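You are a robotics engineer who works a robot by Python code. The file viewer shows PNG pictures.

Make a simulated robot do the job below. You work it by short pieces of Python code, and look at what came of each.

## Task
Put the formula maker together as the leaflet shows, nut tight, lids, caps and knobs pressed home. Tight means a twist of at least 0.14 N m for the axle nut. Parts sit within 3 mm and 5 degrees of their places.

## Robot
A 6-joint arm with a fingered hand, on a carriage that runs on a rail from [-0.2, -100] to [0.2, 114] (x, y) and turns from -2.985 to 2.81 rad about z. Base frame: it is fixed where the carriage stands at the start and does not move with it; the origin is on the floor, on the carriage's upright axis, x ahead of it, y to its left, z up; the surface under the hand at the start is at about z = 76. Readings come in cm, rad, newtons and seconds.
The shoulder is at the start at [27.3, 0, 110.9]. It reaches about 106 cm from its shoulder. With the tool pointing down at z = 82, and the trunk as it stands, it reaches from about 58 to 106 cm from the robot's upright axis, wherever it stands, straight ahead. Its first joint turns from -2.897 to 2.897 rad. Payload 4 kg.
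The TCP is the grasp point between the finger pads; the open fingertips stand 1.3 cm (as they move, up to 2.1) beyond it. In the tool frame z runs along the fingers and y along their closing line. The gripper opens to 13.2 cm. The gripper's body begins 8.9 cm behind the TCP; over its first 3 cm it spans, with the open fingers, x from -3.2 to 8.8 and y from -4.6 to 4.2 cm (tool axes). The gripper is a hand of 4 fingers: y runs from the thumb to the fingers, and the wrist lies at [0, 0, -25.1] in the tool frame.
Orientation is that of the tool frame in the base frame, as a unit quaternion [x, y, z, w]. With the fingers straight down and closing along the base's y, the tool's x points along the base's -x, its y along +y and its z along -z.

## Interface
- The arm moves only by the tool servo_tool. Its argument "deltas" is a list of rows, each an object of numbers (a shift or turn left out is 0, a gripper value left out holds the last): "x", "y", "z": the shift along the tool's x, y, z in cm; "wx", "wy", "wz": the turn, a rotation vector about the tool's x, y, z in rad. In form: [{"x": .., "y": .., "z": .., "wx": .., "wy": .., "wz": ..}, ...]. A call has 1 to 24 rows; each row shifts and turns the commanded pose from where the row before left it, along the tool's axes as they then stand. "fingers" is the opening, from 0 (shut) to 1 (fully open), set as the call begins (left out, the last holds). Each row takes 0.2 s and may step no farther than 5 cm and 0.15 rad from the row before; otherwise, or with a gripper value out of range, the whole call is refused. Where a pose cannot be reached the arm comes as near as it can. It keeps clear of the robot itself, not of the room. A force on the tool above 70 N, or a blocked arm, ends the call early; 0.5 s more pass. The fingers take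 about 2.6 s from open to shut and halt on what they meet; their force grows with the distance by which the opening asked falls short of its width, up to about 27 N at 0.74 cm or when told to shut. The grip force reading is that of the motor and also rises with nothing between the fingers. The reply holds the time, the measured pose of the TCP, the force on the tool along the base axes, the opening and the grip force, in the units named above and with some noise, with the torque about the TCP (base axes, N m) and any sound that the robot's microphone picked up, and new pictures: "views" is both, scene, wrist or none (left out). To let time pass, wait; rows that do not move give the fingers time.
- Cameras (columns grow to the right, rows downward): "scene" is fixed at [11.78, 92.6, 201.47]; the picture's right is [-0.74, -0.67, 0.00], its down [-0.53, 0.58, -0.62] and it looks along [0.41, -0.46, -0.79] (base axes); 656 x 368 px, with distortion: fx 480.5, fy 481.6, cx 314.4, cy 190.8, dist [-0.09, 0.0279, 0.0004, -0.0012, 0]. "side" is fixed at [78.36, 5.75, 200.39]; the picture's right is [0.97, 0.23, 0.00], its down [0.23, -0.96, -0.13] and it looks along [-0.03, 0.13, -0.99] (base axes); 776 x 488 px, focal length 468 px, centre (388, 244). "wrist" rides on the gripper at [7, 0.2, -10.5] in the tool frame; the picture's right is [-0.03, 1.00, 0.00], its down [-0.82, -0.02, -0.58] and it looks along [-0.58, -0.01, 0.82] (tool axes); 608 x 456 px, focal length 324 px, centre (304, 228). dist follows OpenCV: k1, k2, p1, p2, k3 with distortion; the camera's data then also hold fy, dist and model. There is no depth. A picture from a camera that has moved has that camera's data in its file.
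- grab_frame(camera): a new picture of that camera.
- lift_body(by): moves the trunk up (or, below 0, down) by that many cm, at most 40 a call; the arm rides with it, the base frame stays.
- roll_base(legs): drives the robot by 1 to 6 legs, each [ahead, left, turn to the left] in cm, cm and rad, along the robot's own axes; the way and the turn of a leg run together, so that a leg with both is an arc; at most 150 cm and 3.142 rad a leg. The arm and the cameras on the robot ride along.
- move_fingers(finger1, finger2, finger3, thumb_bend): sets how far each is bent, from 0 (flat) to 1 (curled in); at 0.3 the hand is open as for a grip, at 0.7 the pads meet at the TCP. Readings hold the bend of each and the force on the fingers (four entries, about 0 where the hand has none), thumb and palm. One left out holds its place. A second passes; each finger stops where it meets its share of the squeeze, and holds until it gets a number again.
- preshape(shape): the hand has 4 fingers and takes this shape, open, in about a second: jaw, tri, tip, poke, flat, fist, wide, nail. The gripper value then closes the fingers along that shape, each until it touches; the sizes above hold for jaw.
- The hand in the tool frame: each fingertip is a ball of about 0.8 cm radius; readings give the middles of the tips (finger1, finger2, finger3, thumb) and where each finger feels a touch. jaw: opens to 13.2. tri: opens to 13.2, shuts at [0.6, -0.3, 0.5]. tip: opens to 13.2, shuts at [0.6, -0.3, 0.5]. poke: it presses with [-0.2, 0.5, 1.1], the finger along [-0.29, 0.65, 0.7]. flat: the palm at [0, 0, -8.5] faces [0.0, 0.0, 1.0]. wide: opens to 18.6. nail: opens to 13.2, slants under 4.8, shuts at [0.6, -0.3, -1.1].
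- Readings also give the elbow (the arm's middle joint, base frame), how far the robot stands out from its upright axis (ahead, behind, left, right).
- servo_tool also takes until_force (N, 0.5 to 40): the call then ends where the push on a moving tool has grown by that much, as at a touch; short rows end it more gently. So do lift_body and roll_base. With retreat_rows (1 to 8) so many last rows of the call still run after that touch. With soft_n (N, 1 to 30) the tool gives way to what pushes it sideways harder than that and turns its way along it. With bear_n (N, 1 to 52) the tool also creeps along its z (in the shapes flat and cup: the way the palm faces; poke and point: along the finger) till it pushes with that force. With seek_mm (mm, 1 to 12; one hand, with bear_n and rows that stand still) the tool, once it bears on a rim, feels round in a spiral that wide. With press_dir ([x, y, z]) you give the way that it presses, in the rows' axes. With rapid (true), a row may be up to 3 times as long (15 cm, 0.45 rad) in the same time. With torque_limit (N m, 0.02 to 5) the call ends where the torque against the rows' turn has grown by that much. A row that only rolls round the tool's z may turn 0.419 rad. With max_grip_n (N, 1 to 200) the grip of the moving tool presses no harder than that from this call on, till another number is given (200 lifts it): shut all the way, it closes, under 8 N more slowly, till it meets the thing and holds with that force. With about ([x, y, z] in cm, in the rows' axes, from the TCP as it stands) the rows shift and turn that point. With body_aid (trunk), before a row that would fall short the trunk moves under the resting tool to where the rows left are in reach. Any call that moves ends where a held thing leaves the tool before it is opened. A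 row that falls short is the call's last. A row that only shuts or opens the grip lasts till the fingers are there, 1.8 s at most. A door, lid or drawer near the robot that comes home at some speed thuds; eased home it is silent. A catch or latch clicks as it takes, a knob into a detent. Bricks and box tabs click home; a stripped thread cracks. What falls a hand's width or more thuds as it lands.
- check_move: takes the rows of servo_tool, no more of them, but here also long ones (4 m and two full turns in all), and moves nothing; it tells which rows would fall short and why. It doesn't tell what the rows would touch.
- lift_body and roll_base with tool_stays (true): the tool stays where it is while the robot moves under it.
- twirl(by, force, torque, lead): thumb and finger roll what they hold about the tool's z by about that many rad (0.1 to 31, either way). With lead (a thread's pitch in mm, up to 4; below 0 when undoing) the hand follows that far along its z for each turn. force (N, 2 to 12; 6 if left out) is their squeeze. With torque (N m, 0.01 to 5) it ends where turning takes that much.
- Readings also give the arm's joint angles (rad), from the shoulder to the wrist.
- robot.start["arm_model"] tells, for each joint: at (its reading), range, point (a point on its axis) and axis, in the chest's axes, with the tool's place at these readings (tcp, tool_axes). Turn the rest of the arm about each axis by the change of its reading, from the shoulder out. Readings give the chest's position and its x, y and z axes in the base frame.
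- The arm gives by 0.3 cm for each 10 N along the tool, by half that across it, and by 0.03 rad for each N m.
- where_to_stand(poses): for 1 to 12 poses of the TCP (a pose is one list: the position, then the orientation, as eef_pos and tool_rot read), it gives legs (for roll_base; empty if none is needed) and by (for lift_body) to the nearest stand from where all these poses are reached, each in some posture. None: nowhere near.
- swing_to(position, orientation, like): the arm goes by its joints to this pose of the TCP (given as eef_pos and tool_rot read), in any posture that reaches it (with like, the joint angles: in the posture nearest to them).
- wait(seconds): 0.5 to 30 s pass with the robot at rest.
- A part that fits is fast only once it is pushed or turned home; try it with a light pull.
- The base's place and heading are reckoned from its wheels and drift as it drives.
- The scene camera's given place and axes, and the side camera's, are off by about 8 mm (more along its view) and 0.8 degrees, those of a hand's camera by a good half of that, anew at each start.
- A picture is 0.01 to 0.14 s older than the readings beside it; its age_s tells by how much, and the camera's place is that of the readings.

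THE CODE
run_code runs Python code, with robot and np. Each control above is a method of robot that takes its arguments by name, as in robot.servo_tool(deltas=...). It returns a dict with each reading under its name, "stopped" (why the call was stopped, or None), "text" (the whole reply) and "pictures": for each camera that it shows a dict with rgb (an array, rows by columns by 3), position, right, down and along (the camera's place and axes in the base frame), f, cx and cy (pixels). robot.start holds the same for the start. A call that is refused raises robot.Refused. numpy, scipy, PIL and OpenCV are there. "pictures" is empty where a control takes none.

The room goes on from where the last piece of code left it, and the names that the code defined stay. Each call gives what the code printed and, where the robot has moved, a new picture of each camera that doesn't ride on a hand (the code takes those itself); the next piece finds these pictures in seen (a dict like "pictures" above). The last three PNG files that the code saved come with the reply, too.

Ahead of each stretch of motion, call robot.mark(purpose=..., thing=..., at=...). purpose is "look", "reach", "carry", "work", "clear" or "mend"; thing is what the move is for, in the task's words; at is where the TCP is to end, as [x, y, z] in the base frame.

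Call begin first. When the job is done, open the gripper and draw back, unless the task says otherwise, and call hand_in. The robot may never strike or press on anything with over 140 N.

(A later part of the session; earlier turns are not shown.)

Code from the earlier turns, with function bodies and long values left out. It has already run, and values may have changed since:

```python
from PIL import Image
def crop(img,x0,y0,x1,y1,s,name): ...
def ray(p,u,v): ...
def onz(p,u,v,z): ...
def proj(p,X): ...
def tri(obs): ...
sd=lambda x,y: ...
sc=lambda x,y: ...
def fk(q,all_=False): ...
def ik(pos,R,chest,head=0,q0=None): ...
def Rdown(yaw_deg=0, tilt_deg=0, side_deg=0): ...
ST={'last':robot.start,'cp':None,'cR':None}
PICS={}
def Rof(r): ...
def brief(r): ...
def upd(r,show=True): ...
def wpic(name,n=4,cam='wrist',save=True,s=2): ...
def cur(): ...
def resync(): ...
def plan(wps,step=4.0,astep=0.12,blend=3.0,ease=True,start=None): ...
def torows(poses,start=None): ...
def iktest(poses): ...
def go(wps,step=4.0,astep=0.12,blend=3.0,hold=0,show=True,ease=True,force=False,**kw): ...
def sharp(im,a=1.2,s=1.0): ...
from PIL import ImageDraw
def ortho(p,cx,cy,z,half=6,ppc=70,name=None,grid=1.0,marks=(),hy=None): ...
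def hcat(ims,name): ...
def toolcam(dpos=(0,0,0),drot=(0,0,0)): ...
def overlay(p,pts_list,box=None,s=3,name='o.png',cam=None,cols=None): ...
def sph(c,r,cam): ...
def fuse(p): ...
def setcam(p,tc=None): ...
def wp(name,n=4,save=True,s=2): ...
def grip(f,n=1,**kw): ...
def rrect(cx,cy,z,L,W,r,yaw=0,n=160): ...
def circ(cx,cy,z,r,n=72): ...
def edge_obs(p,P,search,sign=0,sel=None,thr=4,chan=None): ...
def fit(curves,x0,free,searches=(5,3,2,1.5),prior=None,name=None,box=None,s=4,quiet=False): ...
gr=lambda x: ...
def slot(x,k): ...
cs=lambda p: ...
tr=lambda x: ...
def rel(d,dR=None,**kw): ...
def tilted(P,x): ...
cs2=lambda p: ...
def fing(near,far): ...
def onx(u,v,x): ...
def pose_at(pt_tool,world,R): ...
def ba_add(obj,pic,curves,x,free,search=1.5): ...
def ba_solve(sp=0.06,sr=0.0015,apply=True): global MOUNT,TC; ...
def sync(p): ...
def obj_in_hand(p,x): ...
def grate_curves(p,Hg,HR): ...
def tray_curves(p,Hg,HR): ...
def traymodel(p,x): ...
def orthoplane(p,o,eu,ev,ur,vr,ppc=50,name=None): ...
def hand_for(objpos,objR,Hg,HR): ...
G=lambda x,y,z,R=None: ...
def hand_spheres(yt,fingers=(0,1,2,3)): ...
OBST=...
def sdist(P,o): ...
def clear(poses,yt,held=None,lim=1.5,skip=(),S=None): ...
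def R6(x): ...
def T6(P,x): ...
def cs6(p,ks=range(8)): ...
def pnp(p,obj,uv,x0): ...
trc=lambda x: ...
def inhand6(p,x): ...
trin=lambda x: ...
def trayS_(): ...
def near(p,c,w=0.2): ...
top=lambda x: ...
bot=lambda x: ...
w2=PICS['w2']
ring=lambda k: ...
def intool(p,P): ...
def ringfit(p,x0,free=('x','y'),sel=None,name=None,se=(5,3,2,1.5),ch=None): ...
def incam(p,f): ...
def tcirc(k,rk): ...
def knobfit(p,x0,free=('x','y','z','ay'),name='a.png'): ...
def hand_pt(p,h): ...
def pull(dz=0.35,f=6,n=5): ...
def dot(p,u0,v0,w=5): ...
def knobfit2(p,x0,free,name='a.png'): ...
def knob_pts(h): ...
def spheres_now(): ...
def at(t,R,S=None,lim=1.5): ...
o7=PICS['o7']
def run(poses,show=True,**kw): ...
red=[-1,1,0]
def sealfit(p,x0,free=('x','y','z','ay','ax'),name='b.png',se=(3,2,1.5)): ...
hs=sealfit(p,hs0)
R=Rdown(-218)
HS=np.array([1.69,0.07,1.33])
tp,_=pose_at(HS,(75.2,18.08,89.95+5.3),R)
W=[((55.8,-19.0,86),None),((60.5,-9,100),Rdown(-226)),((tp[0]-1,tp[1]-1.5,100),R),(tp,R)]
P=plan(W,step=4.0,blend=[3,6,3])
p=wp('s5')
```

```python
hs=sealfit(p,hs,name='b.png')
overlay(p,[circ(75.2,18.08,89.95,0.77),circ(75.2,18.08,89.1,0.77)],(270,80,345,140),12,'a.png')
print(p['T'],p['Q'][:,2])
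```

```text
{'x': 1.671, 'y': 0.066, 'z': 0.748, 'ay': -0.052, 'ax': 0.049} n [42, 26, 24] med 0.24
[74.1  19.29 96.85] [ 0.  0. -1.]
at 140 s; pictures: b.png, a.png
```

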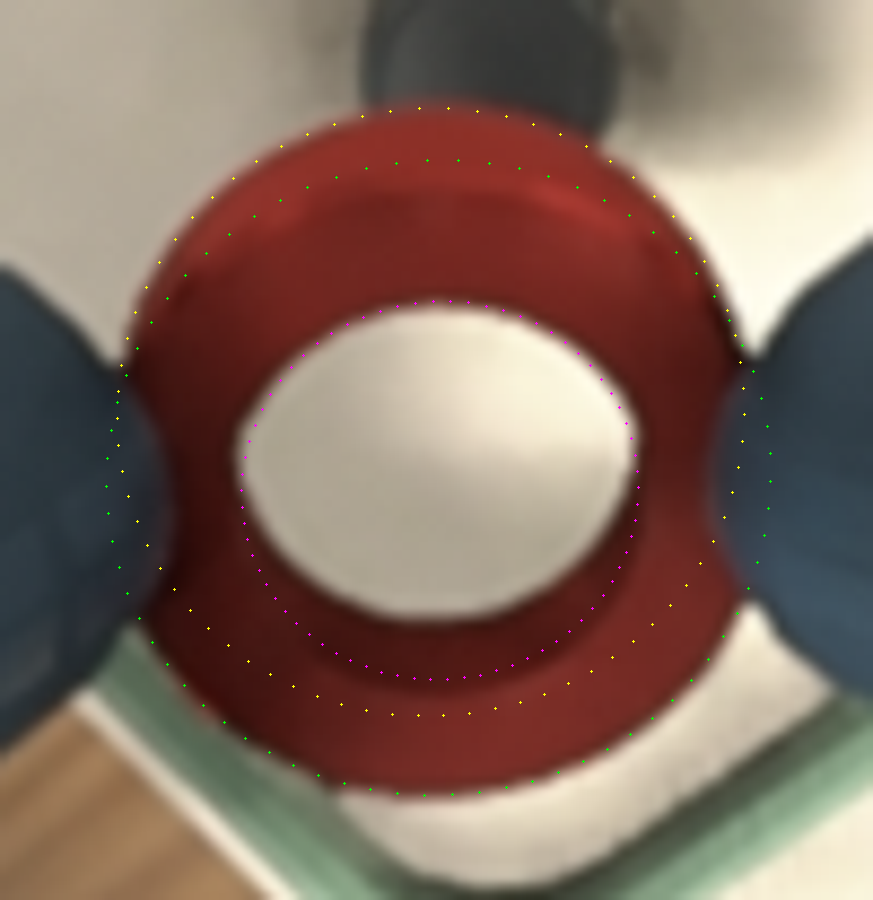

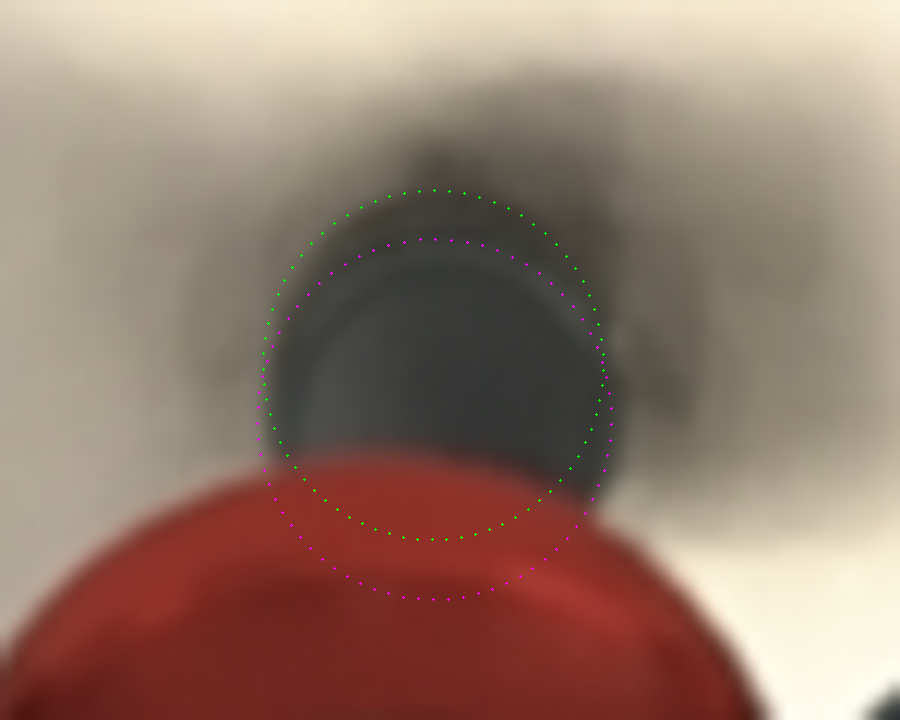

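```python
def sealfit2(p,x0,free=('x','y','z','ay'),name='b.png',se=(2,1.5,1.2)):
    return fit([dict(p=p,f=incam(p,tcirc(None,'ri')),chan=[1,-1,0],sign=1,sel=near(p,1,0.3)),
      dict(p=p,f=incam(p,tcirc('h','ri')),chan=[1,-1,0],sign=1,sel=near(p,-1,0.4)),
      dict(p=p,f=incam(p,tcirc(None,'r')),chan=red,sign=1,sel=lambda P,x:near(p,-1,0.4)(P,x)),
      dict(p=p,f=incam(p,tcirc('h','r')),chan=red,sign=1,sel=near(p,1,0.5),thr=2)],x0,list(free),se,name=name)
h0=dict(hs,x=1.69,z=0.54,ax=0,ay=0)
for q in (PICS['s4'],p):
    h1=sealfit2(q,h0,free=('x','y','r','ri','h'),name='b.png')
    h2=sealfit2(q,h0,free=('x','y','z','ri','h','ay'),name=None)
hcat([crop(PICS['s4']['rgb'],255,105,345,215,8,'t.png'),crop(p['rgb'],255,105,345,215,8,'t.png')],'a.png')
```

```text
{'x': 1.716, 'y': 0.057, 'r': 1.417, 'ri': 0.822, 'h': 0.591} n [30, 26, 25, 24] med 0.32
{'x': 1.834, 'y': 0.068, 'z': 0.232, 'ri': 0.815, 'h': 0.565, 'ay': 0.042} n [29, 26, 22, 23] med 0.29
{'x': 1.751, 'y': 0.042, 'r': 1.384, 'ri': 0.84, 'h': 0.562} n [25, 26, 26, 17] med 0.24
{'x': 1.72, 'y': 0.045, 'z': 0.575, 'ri': 0.866, 'h': 0.6, 'ay': 0.024} n [28, 26, 26, 17] med 0.24
at 140 s; pictures: b.png, t.png, a.png
```

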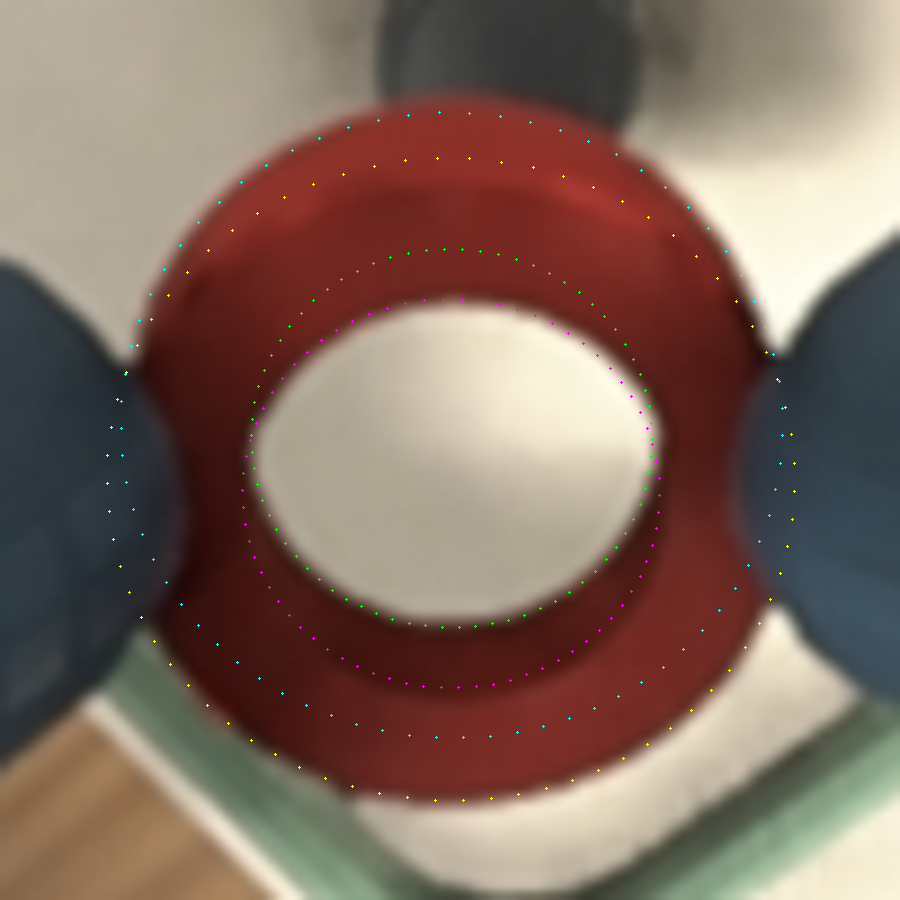

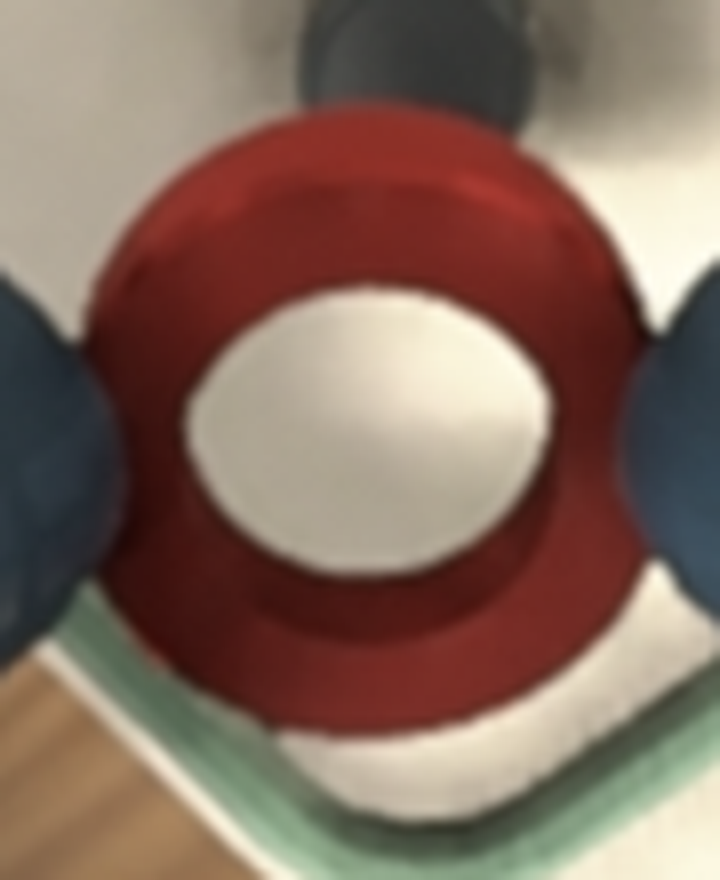

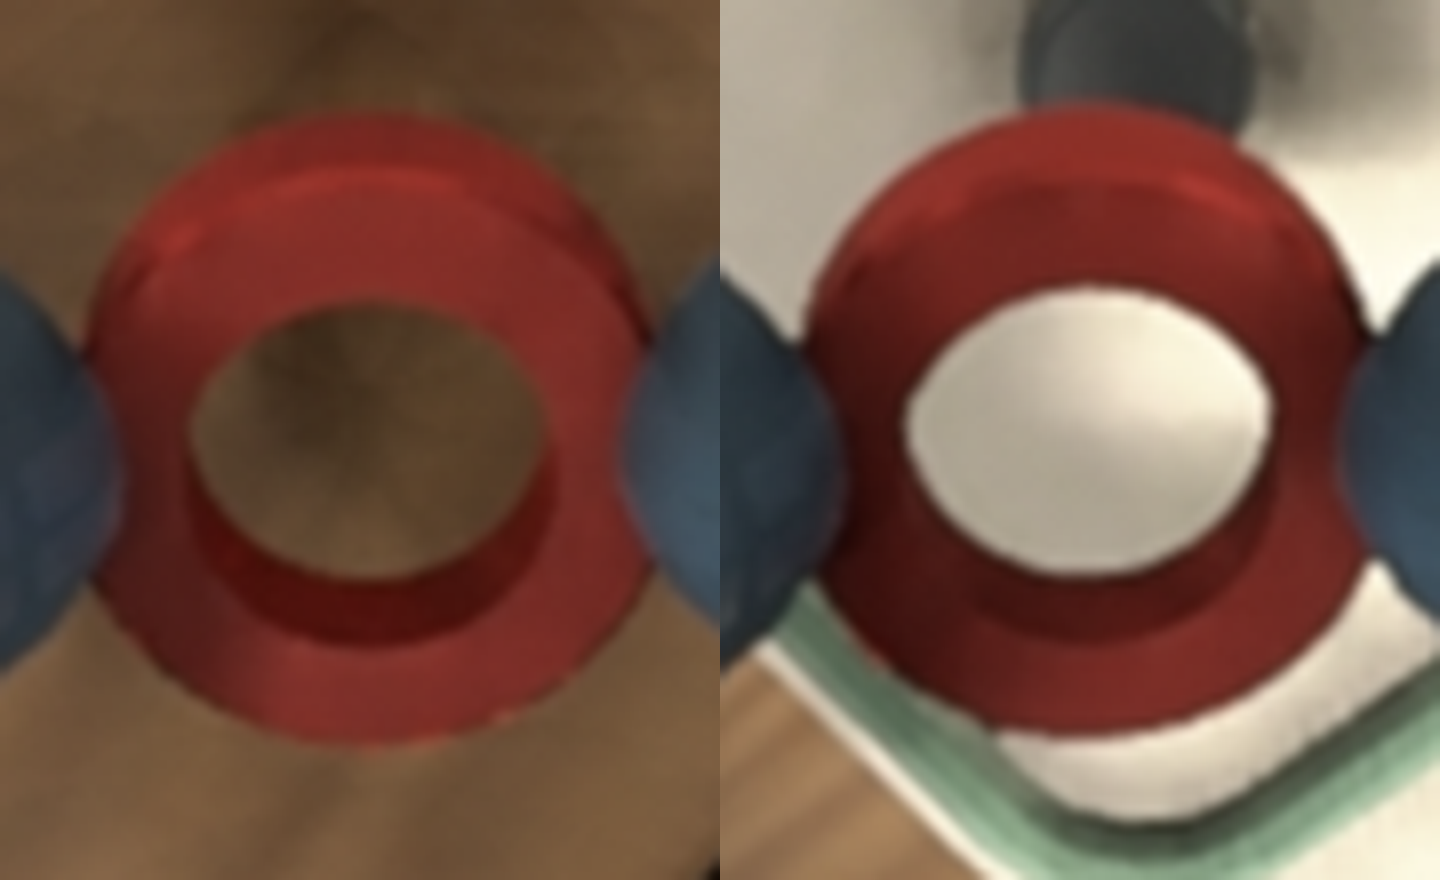

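```python
HS=np.array([1.72,0.05,1.25])
PORT=np.array([75.2,18.08,89.95])+R@np.array([0,0.04,0])
tp,_=pose_at(HS,PORT+[0,0,0.3],R)
sync(p)
r=go([(tp,R)],step=2.0)
p=wp('s6',save=False)
print(p['T'],tp, intool(p,PORT))
overlay(p,[circ(*PORT,0.77),circ(PORT[0],PORT[1],89.1,0.77)],(255,105,345,215),9,'a.png')
```

```text
t=141.5 pos=[73.67, 19.11, 91.34] z_ax=[0.005, 0.002, -1.0] yaw=141.8 F=[0.4, -0.5, -0.8] T=[0.0, -0.03, 0.0] gap=1.4 grip=9.1 ff=[8.2, 0.0, 0.0, 0.1, 8.3, 0.1]
   | touch: [[1.87, 1.43, 0.46], -, -, [1.89, -1.29, 0.54]] | joints allow a turn about the tool's z of: [0.698, -5.236]
[73.64 18.98 91.32] [73.85 19.15 91.5 ] [ 1.78 -0.21  1.38]
at 142 s; pictures: scene, side, a.png
```

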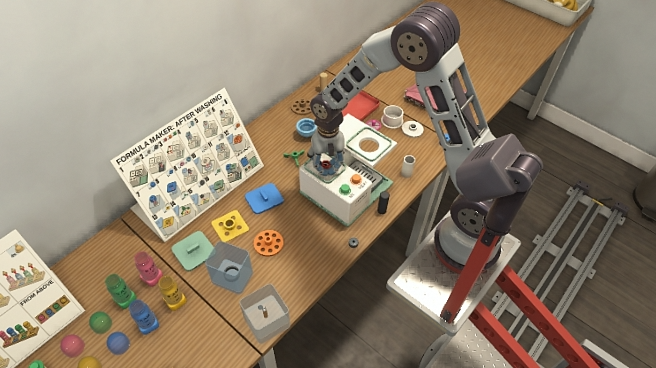

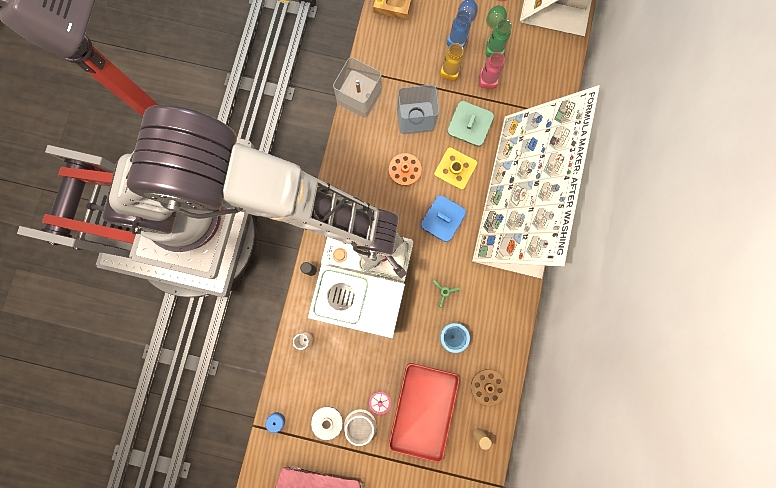

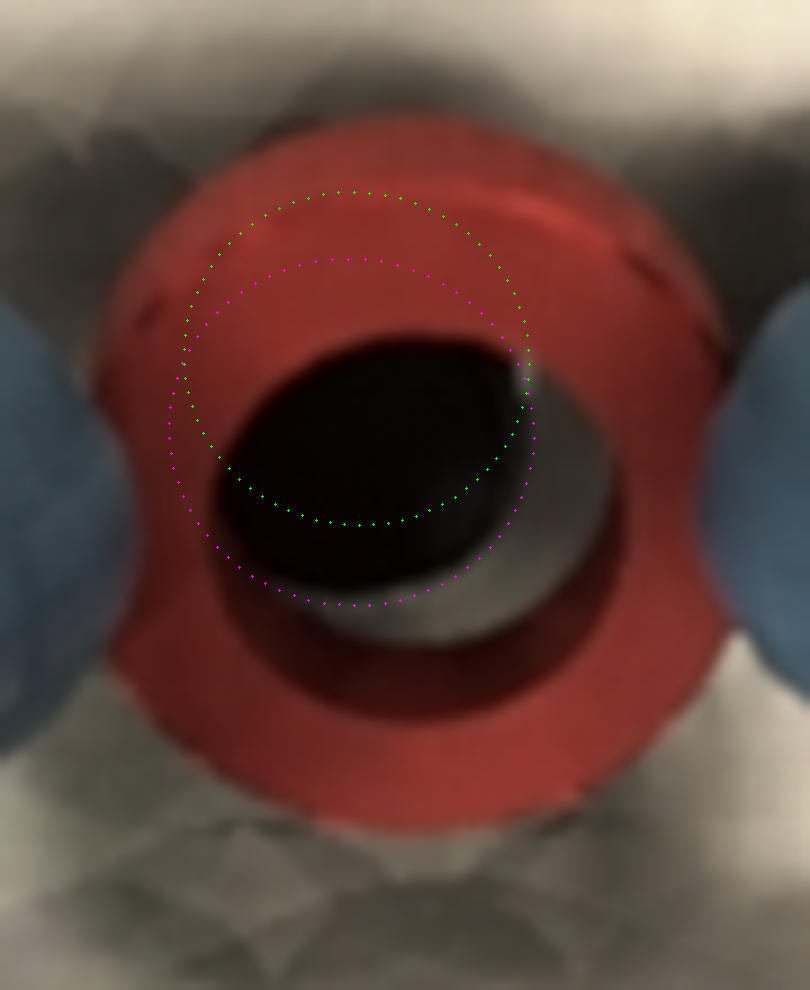

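```python
r=robot.servo_tool(deltas=[dict(x=0.08,y=-0.26,z=-0.03),{}]); upd(r); resync()
p=wp('s7',save=False)
print(p['T'],tp, intool(p,PORT))
overlay(p,[circ(*PORT,0.77),circ(PORT[0],PORT[1],89.1,0.77)],(255,105,345,215),9,'a.png')
```

```text
t=142.0 pos=[73.94, 19.26, 91.3] z_ax=[0.005, 0.002, -1.0] yaw=141.8 F=[0.0, 0.8, 0.4] T=[0.0, -0.03, 0.02] gap=1.4 grip=9.2 ff=[8.3, 0.0, 0.1, 0.0, 8.5, 0.1]
   | touch: [[1.89, 1.51, 0.61], -, -, [1.79, -1.3, 0.5]] | joints allow a turn about the tool's z of: [0.698, -5.236]
[73.85 19.18 91.31] [73.85 19.15 91.5 ] [1.73 0.08 1.36]
at 142 s; pictures: scene, side, a.png
```

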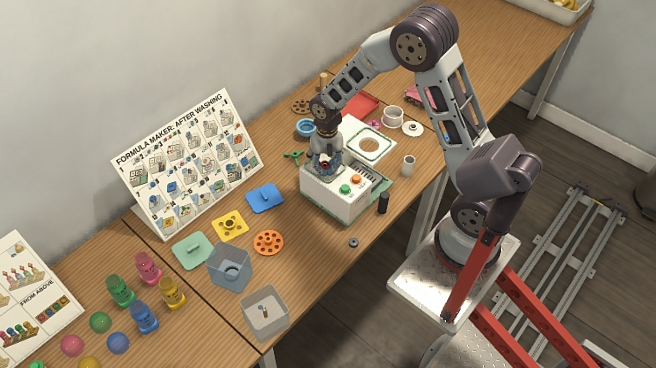

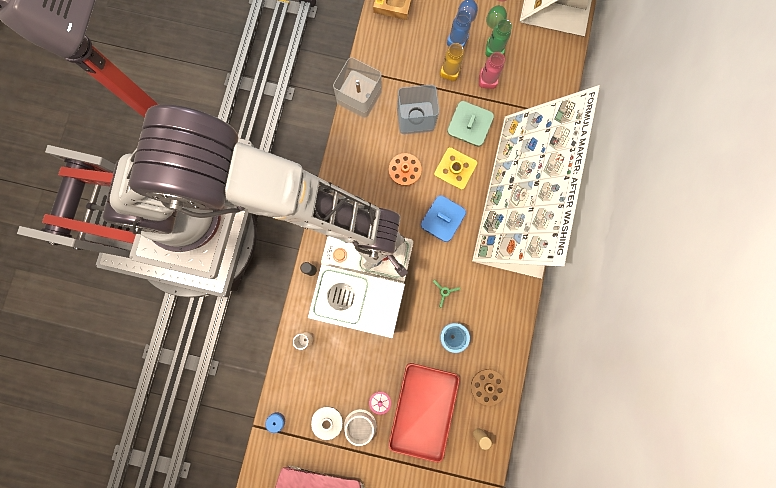

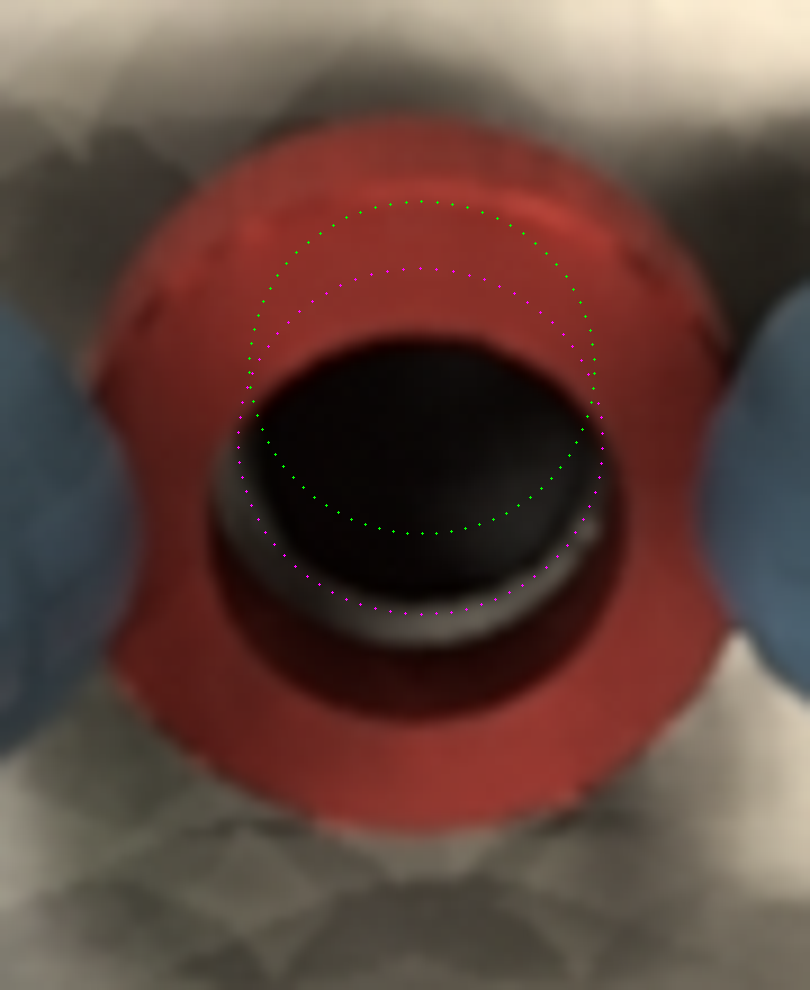

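```python
robot.mark(purpose='work',thing='red seal',at=[73.87,19.15,90.3])
r=robot.servo_tool(deltas=[dict(x=0.04,z=0.15)]+[dict(z=0.15)]*9,until_force=7); upd(r); resync()
p=wp('s8',save=False)
print(p['T'],tp, intool(p,PORT))
overlay(p,[circ(*PORT,0.77),circ(PORT[0],PORT[1],89.1,0.77)],(255,105,345,215),9,'a.png')
```

```text
t=144.5 pos=[73.9, 19.31, 90.39] z_ax=[0.006, -0.0, -1.0] yaw=141.8 F=[-1.1, 0.2, 1.1] T=[-0.04, 0.03, -0.03] gap=1.4 grip=9.1 ff=[9.6, 0.0, 0.1, 0.1, 9.0, 0.0] STOP:stopped in row 10: the force on the tool changed by as much as was asked; the commanded pose now lies on the row's line, as far along as the tool got
   | touch: [[1.89, 1.38, 0.53], -, -, [1.86, -1.34, 0.5]] | joints allow a turn about the tool's z of: [0.698, -5.236] | stopped in row 10: the force on the tool changed by as much as was asked; the commanded pose now lies on the row's line, as far along as the tool got
[73.93 19.2  90.4 ] [73.85 19.15 91.5 ] [1.69 0.13 0.45]
at 144 s; pictures: scene, side, a.png
```

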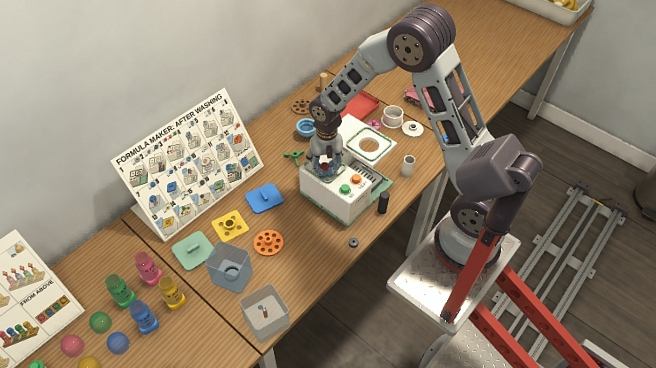

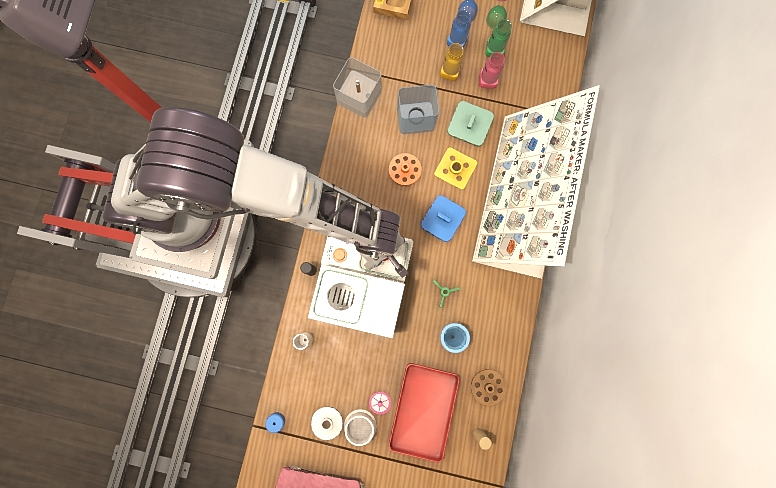

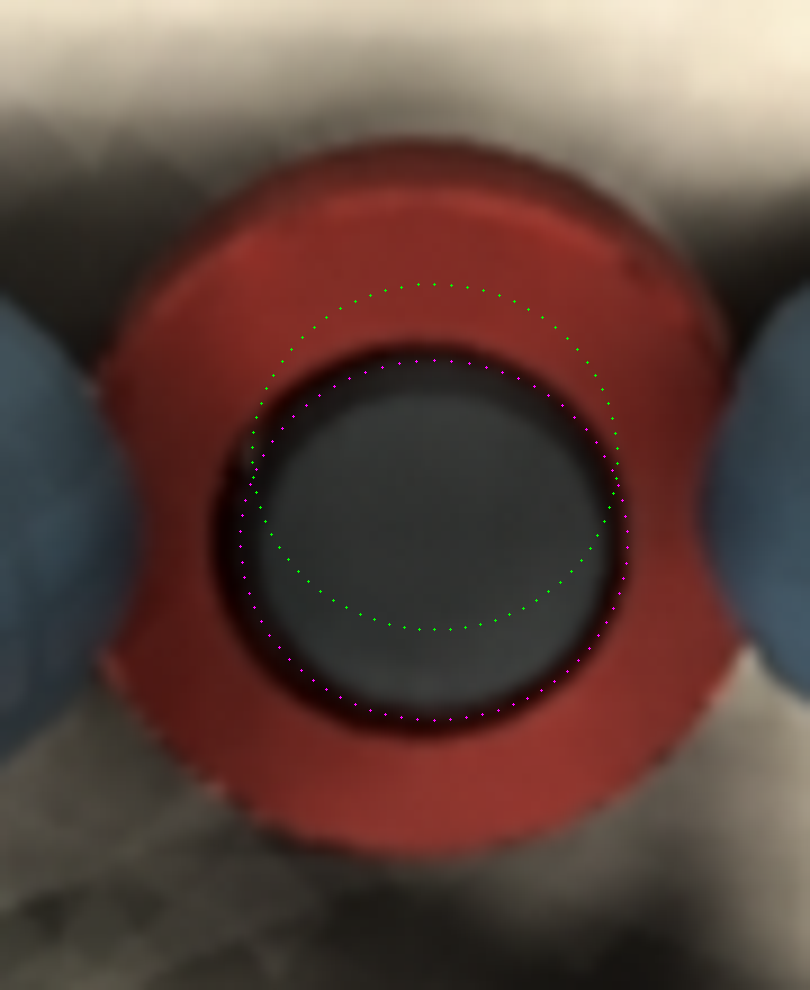

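```python
r=pull(0.35,4,n=4)
p=wp('s9',save=False)
print(p['T'], intool(p,PORT))
hcat([crop(PICS['s8']['rgb'],255,105,345,215,8,'t.png'),crop(p['rgb'],255,105,345,215,8,'t.png')],'a.png')
```

```text
t=146.2 pos=[74.09, 19.13, 91.01] z_ax=[0.004, 0.001, -1.0] yaw=141.8 F=[-1.5, 1.2, 4.6] T=[-0.07, 0.01, 0.0] gap=1.19 grip=9.0 ff=[12.2, 0.1, 0.0, 0.0, 7.9, 0.0] STOP:stopped in row 4: the force on the tool changed by as much as was asked; the commanded pose now lies on the row's line, as far along as the tool got
   | touch: [[1.92, 1.46, 1.26], -, -, [1.76, -1.09, 0.71]] | joints allow a turn about the tool's z of: [0.698, -5.236] | stopped in row 4: the force on the tool changed by as much as was asked; the commanded pose now lies on the row's line, as far along as the tool got
[74.04 19.12 90.97] [1.55 0.14 1.02]
at 146 s; pictures: scene, side, t.png, a.png
```

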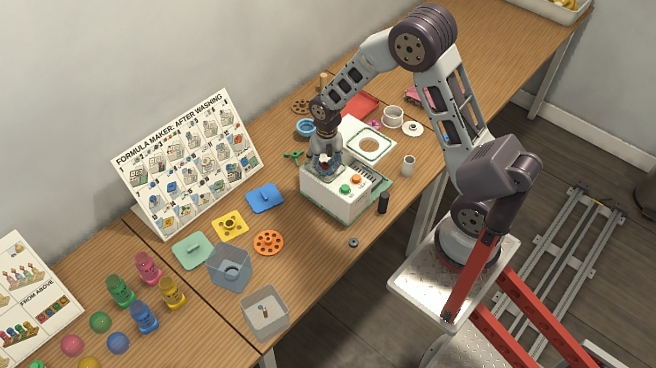

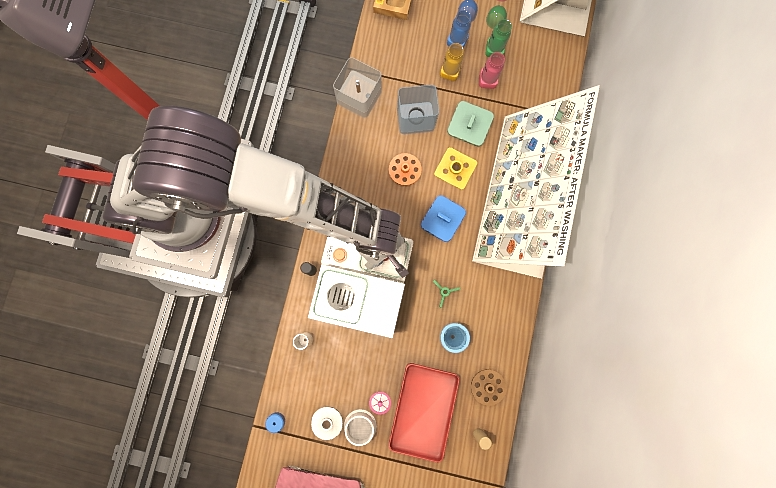

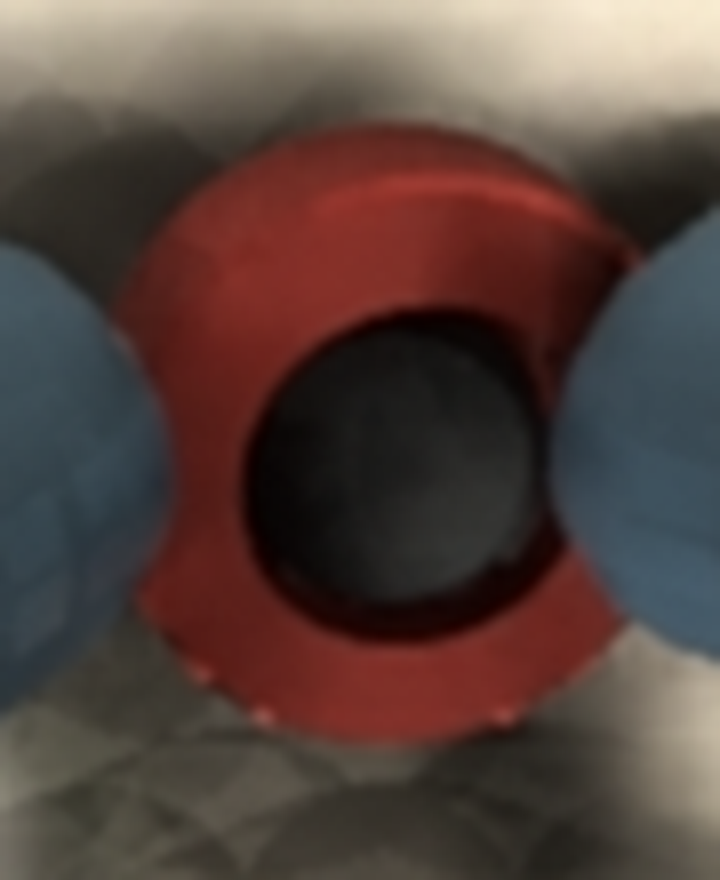

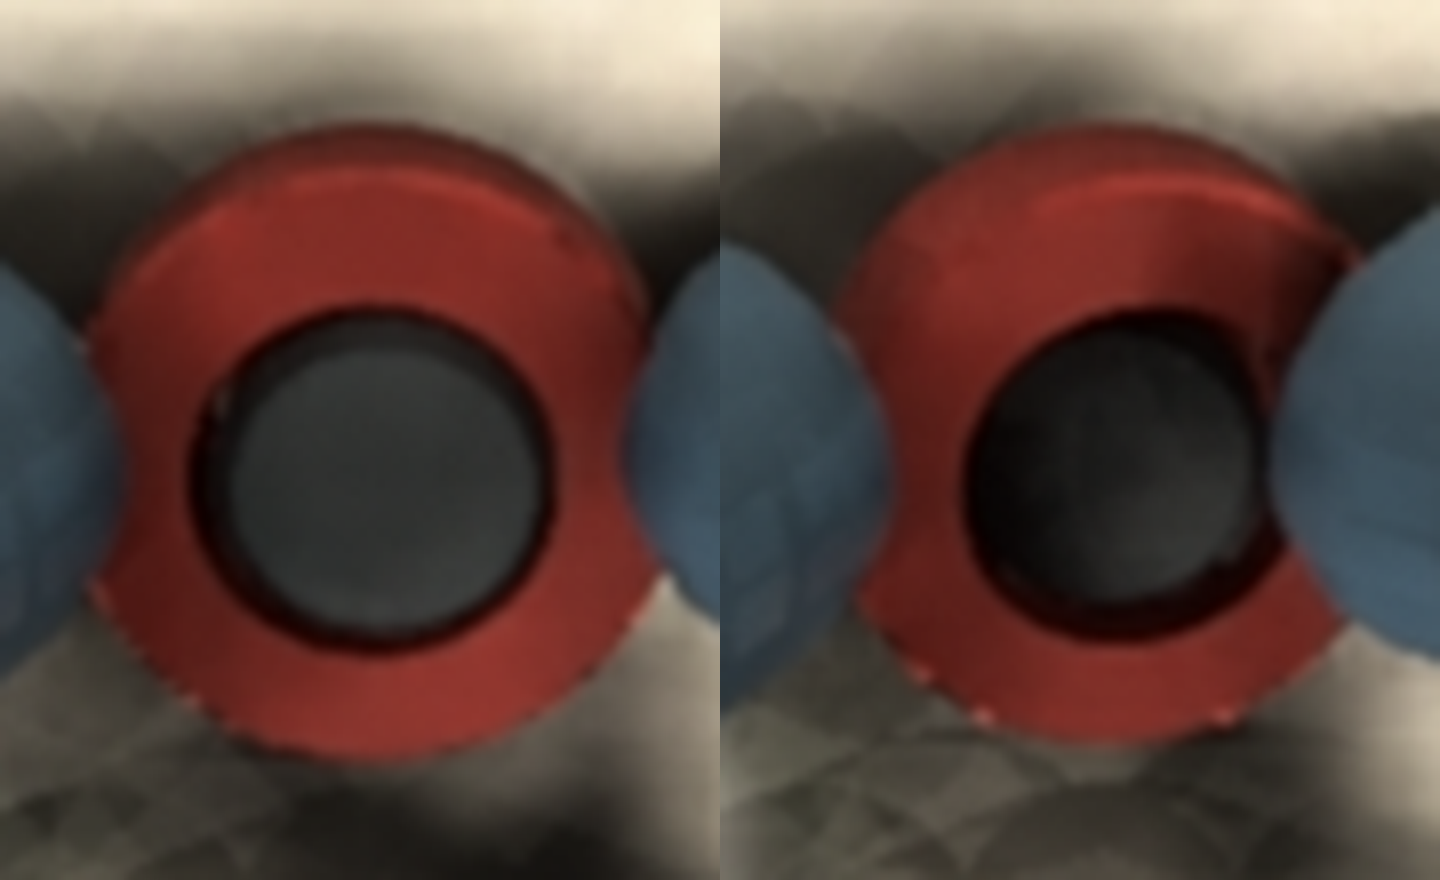

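```python
print(ST['last']['bend'],ST['last']['fingertips'])
robot.mark(purpose='clear',thing='red seal',at=[74.05,19.1,91.0])
r=robot.move_fingers(finger1=0.56,thumb_bend=0.56); upd(r); resync()
print(r['bend'],r['fingertips'])
p=wp('s10',save=False)
print(p['T'], intool(p,PORT))
crop(p['rgb'],200,60,400,290,4.5,'a.png')
```

```text
[0.65, 0.71, 0.71, 0.65] [[1.77, 1.62, 0.33], [-1.86, 0.5, 0.41], [-1.8, -0.61, 0.45], [1.85, -1.65, 0.46]]
t=147.4 pos=[74.05, 19.16, 90.88] z_ax=[-0.001, 0.004, -1.0] yaw=141.8 F=[-0.1, 0.0, -0.3] T=[-0.04, 0.02, -0.04] gap=4.38 grip=0.1 ff=[0.0, 0.1, 0.0, 0.1, 0.1, 0.0]
   | mean force: [-0.43, 0.25, 1.76]
[0.58, 0.71, 0.71, 0.56] [[1.84, 2.74, 0.57], [-1.86, 0.5, 0.41], [-1.8, -0.61, 0.45], [1.79, -3.07, 0.46]]
[74.03 19.13 90.8 ] [1.57 0.15 0.84]
at 148 s; pictures: scene, side, a.png
```

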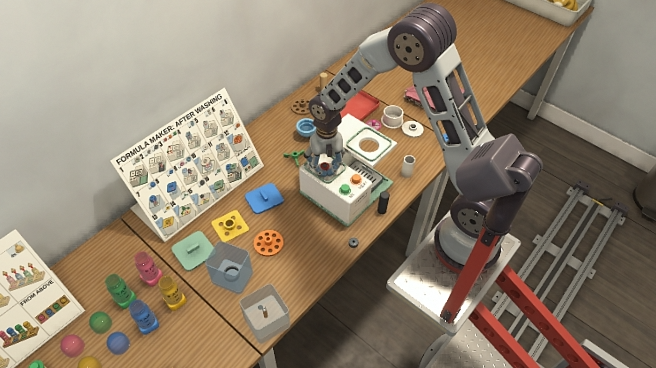

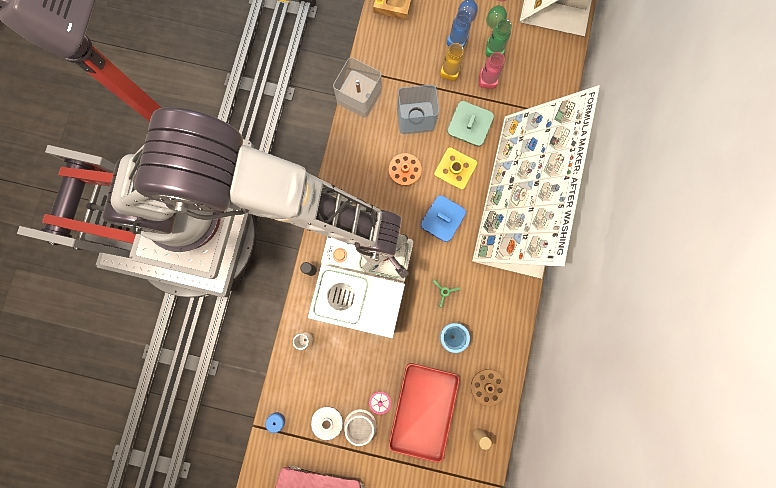

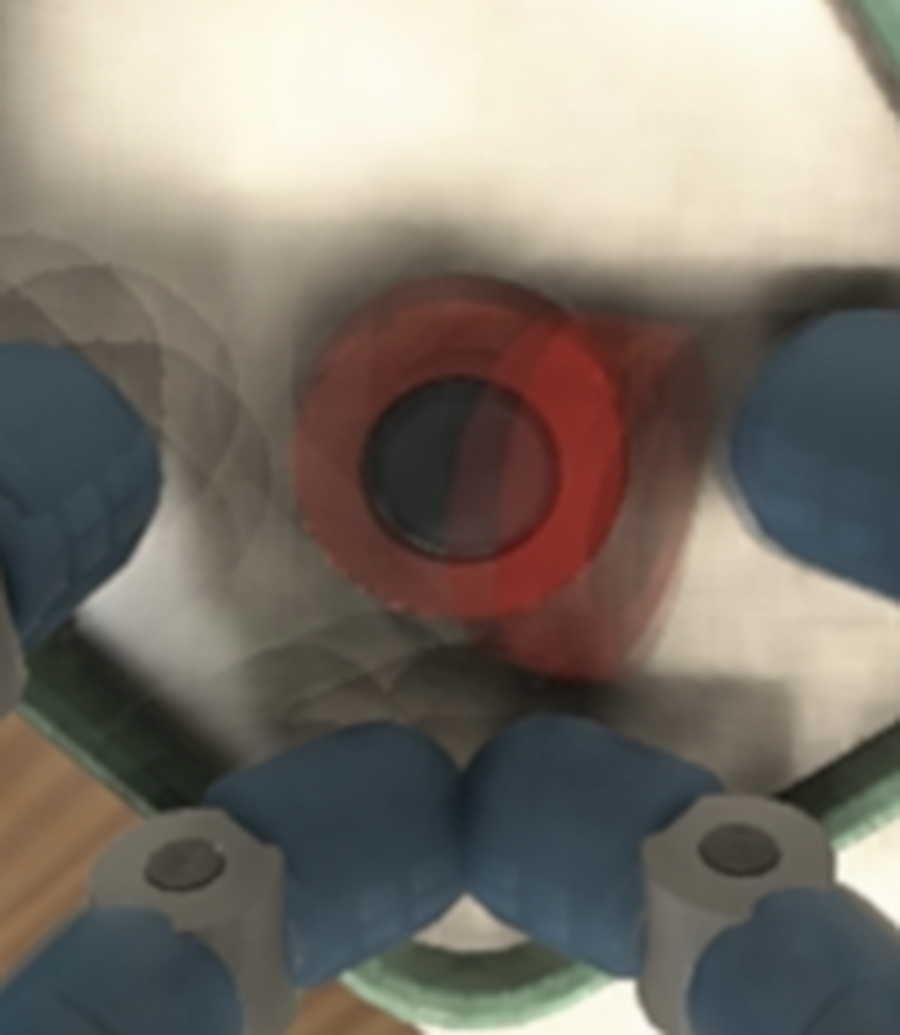

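```python
p=wp('s11',save=False)
crop(p['rgb'],200,60,400,290,4.5,'a.png')
x=fit([dict(p=p,f=lambda x:circ(x['x'],x['y'],x['z'],x['ri']),chan=[1,-1,0],sign=1),
       dict(p=p,f=lambda x:circ(x['x'],x['y'],x['z'],1.39),chan=red,sign=1,sel=near(p,-1,0.1))],dict(x=75.2,y=18.05,z=89.85,ri=0.83),['x','y','z','ri'],(4,2,1.5),name='b.png')
```

```text
{'x': 75.138, 'y': 18.149, 'z': 89.841, 'ri': 0.831} n [72, 33] med 0.08
at 148 s; pictures: a.png, b.png
```

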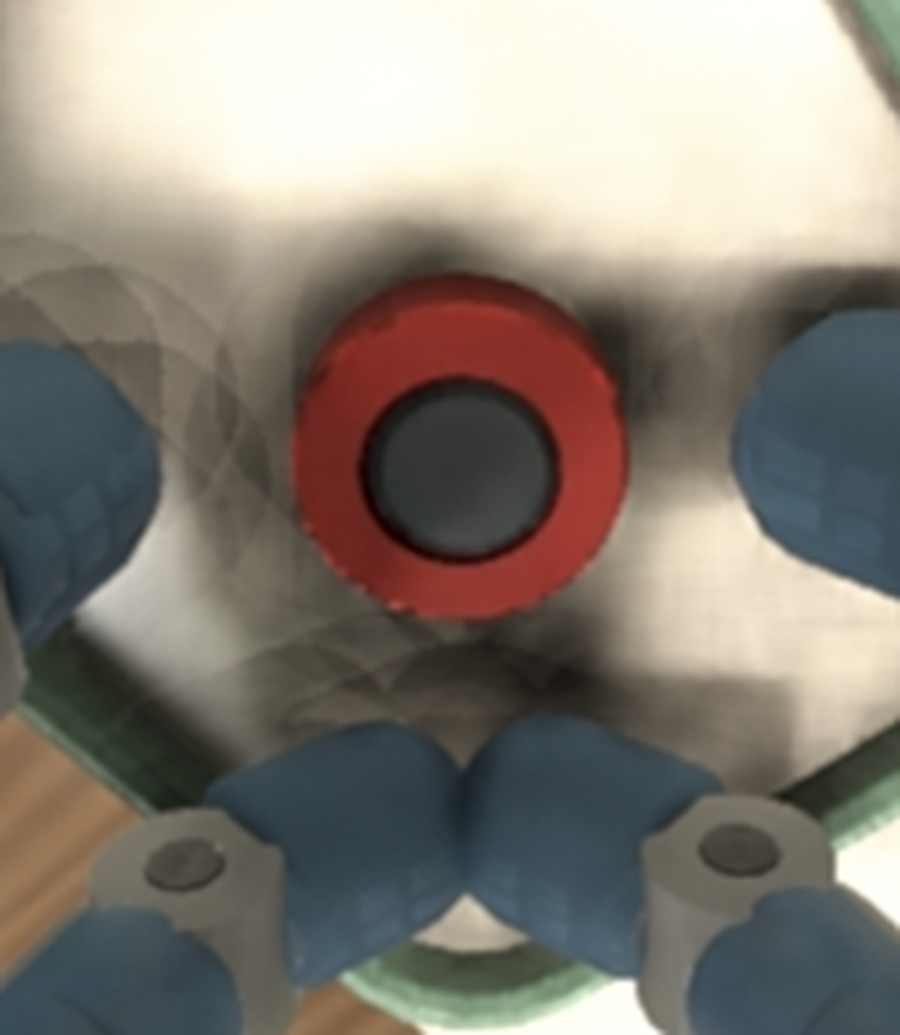

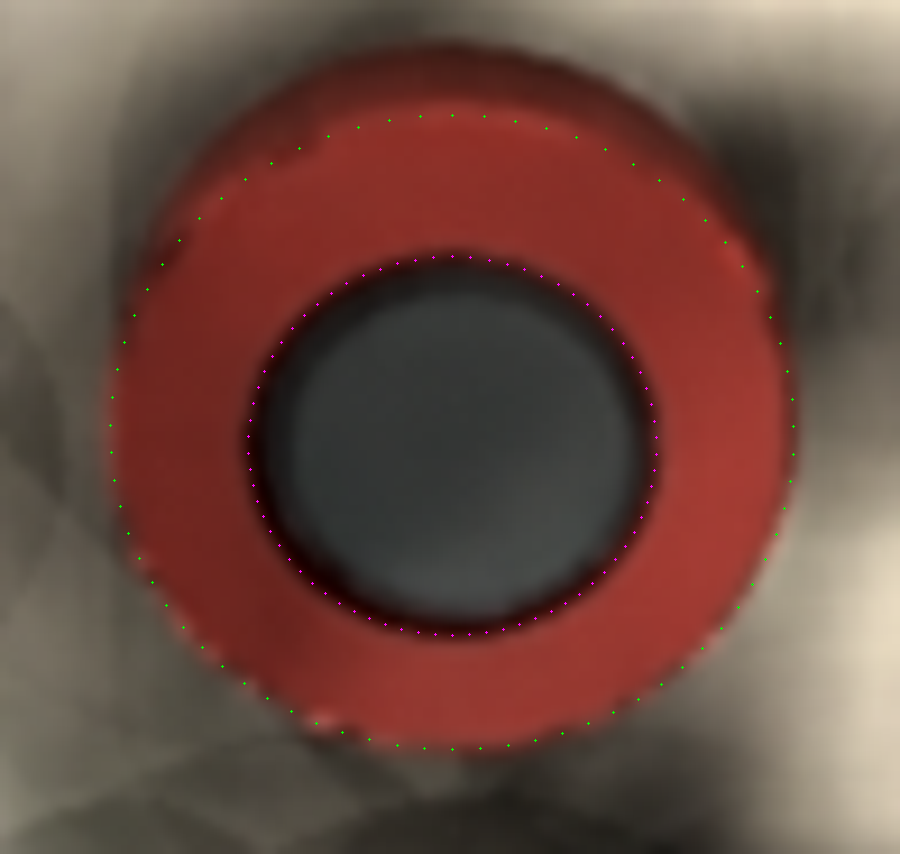

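```python
def views(P,half=8,zs=(0,),names=None,sz=300,name='a.png',maxn=12):
    ims=[]
    for k,q in PICS.items():
        if names and k not in names: continue
        d=np.array(P)-q['position']; z=d@q['along']
        if z<3: continue
        uv=proj(q,np.array([P]))[0]; h,w=q['rgb'].shape[:2]
        if not(5<uv[0]<w-5 and 5<uv[1]<h-5): continue
        r=q['f']*half/z
        I=Image.fromarray(q['rgb']).crop((int(uv[0]-r),int(uv[1]-r),int(uv[0]+r),int(uv[1]+r))).resize((sz,sz),Image.LANCZOS)
        ImageDraw.Draw(I).text((3,3),f'{k} d={np.linalg.norm(d):.0f}',fill=(255,0,0)); ims.append(I)
    print(len(ims))
    n=min(6,len(ims)); m=int(np.ceil(len(ims)/n)); O=Image.new('RGB',(n*sz,m*sz))
    for i,I in enumerate(ims): O.paste(I,((i%n)*sz,(i//n)*sz))
    O.save(name)
views((74.5,58.8,81),half=10,sz=260)
```

```text
39
at 148 s; pictures: a.png
```

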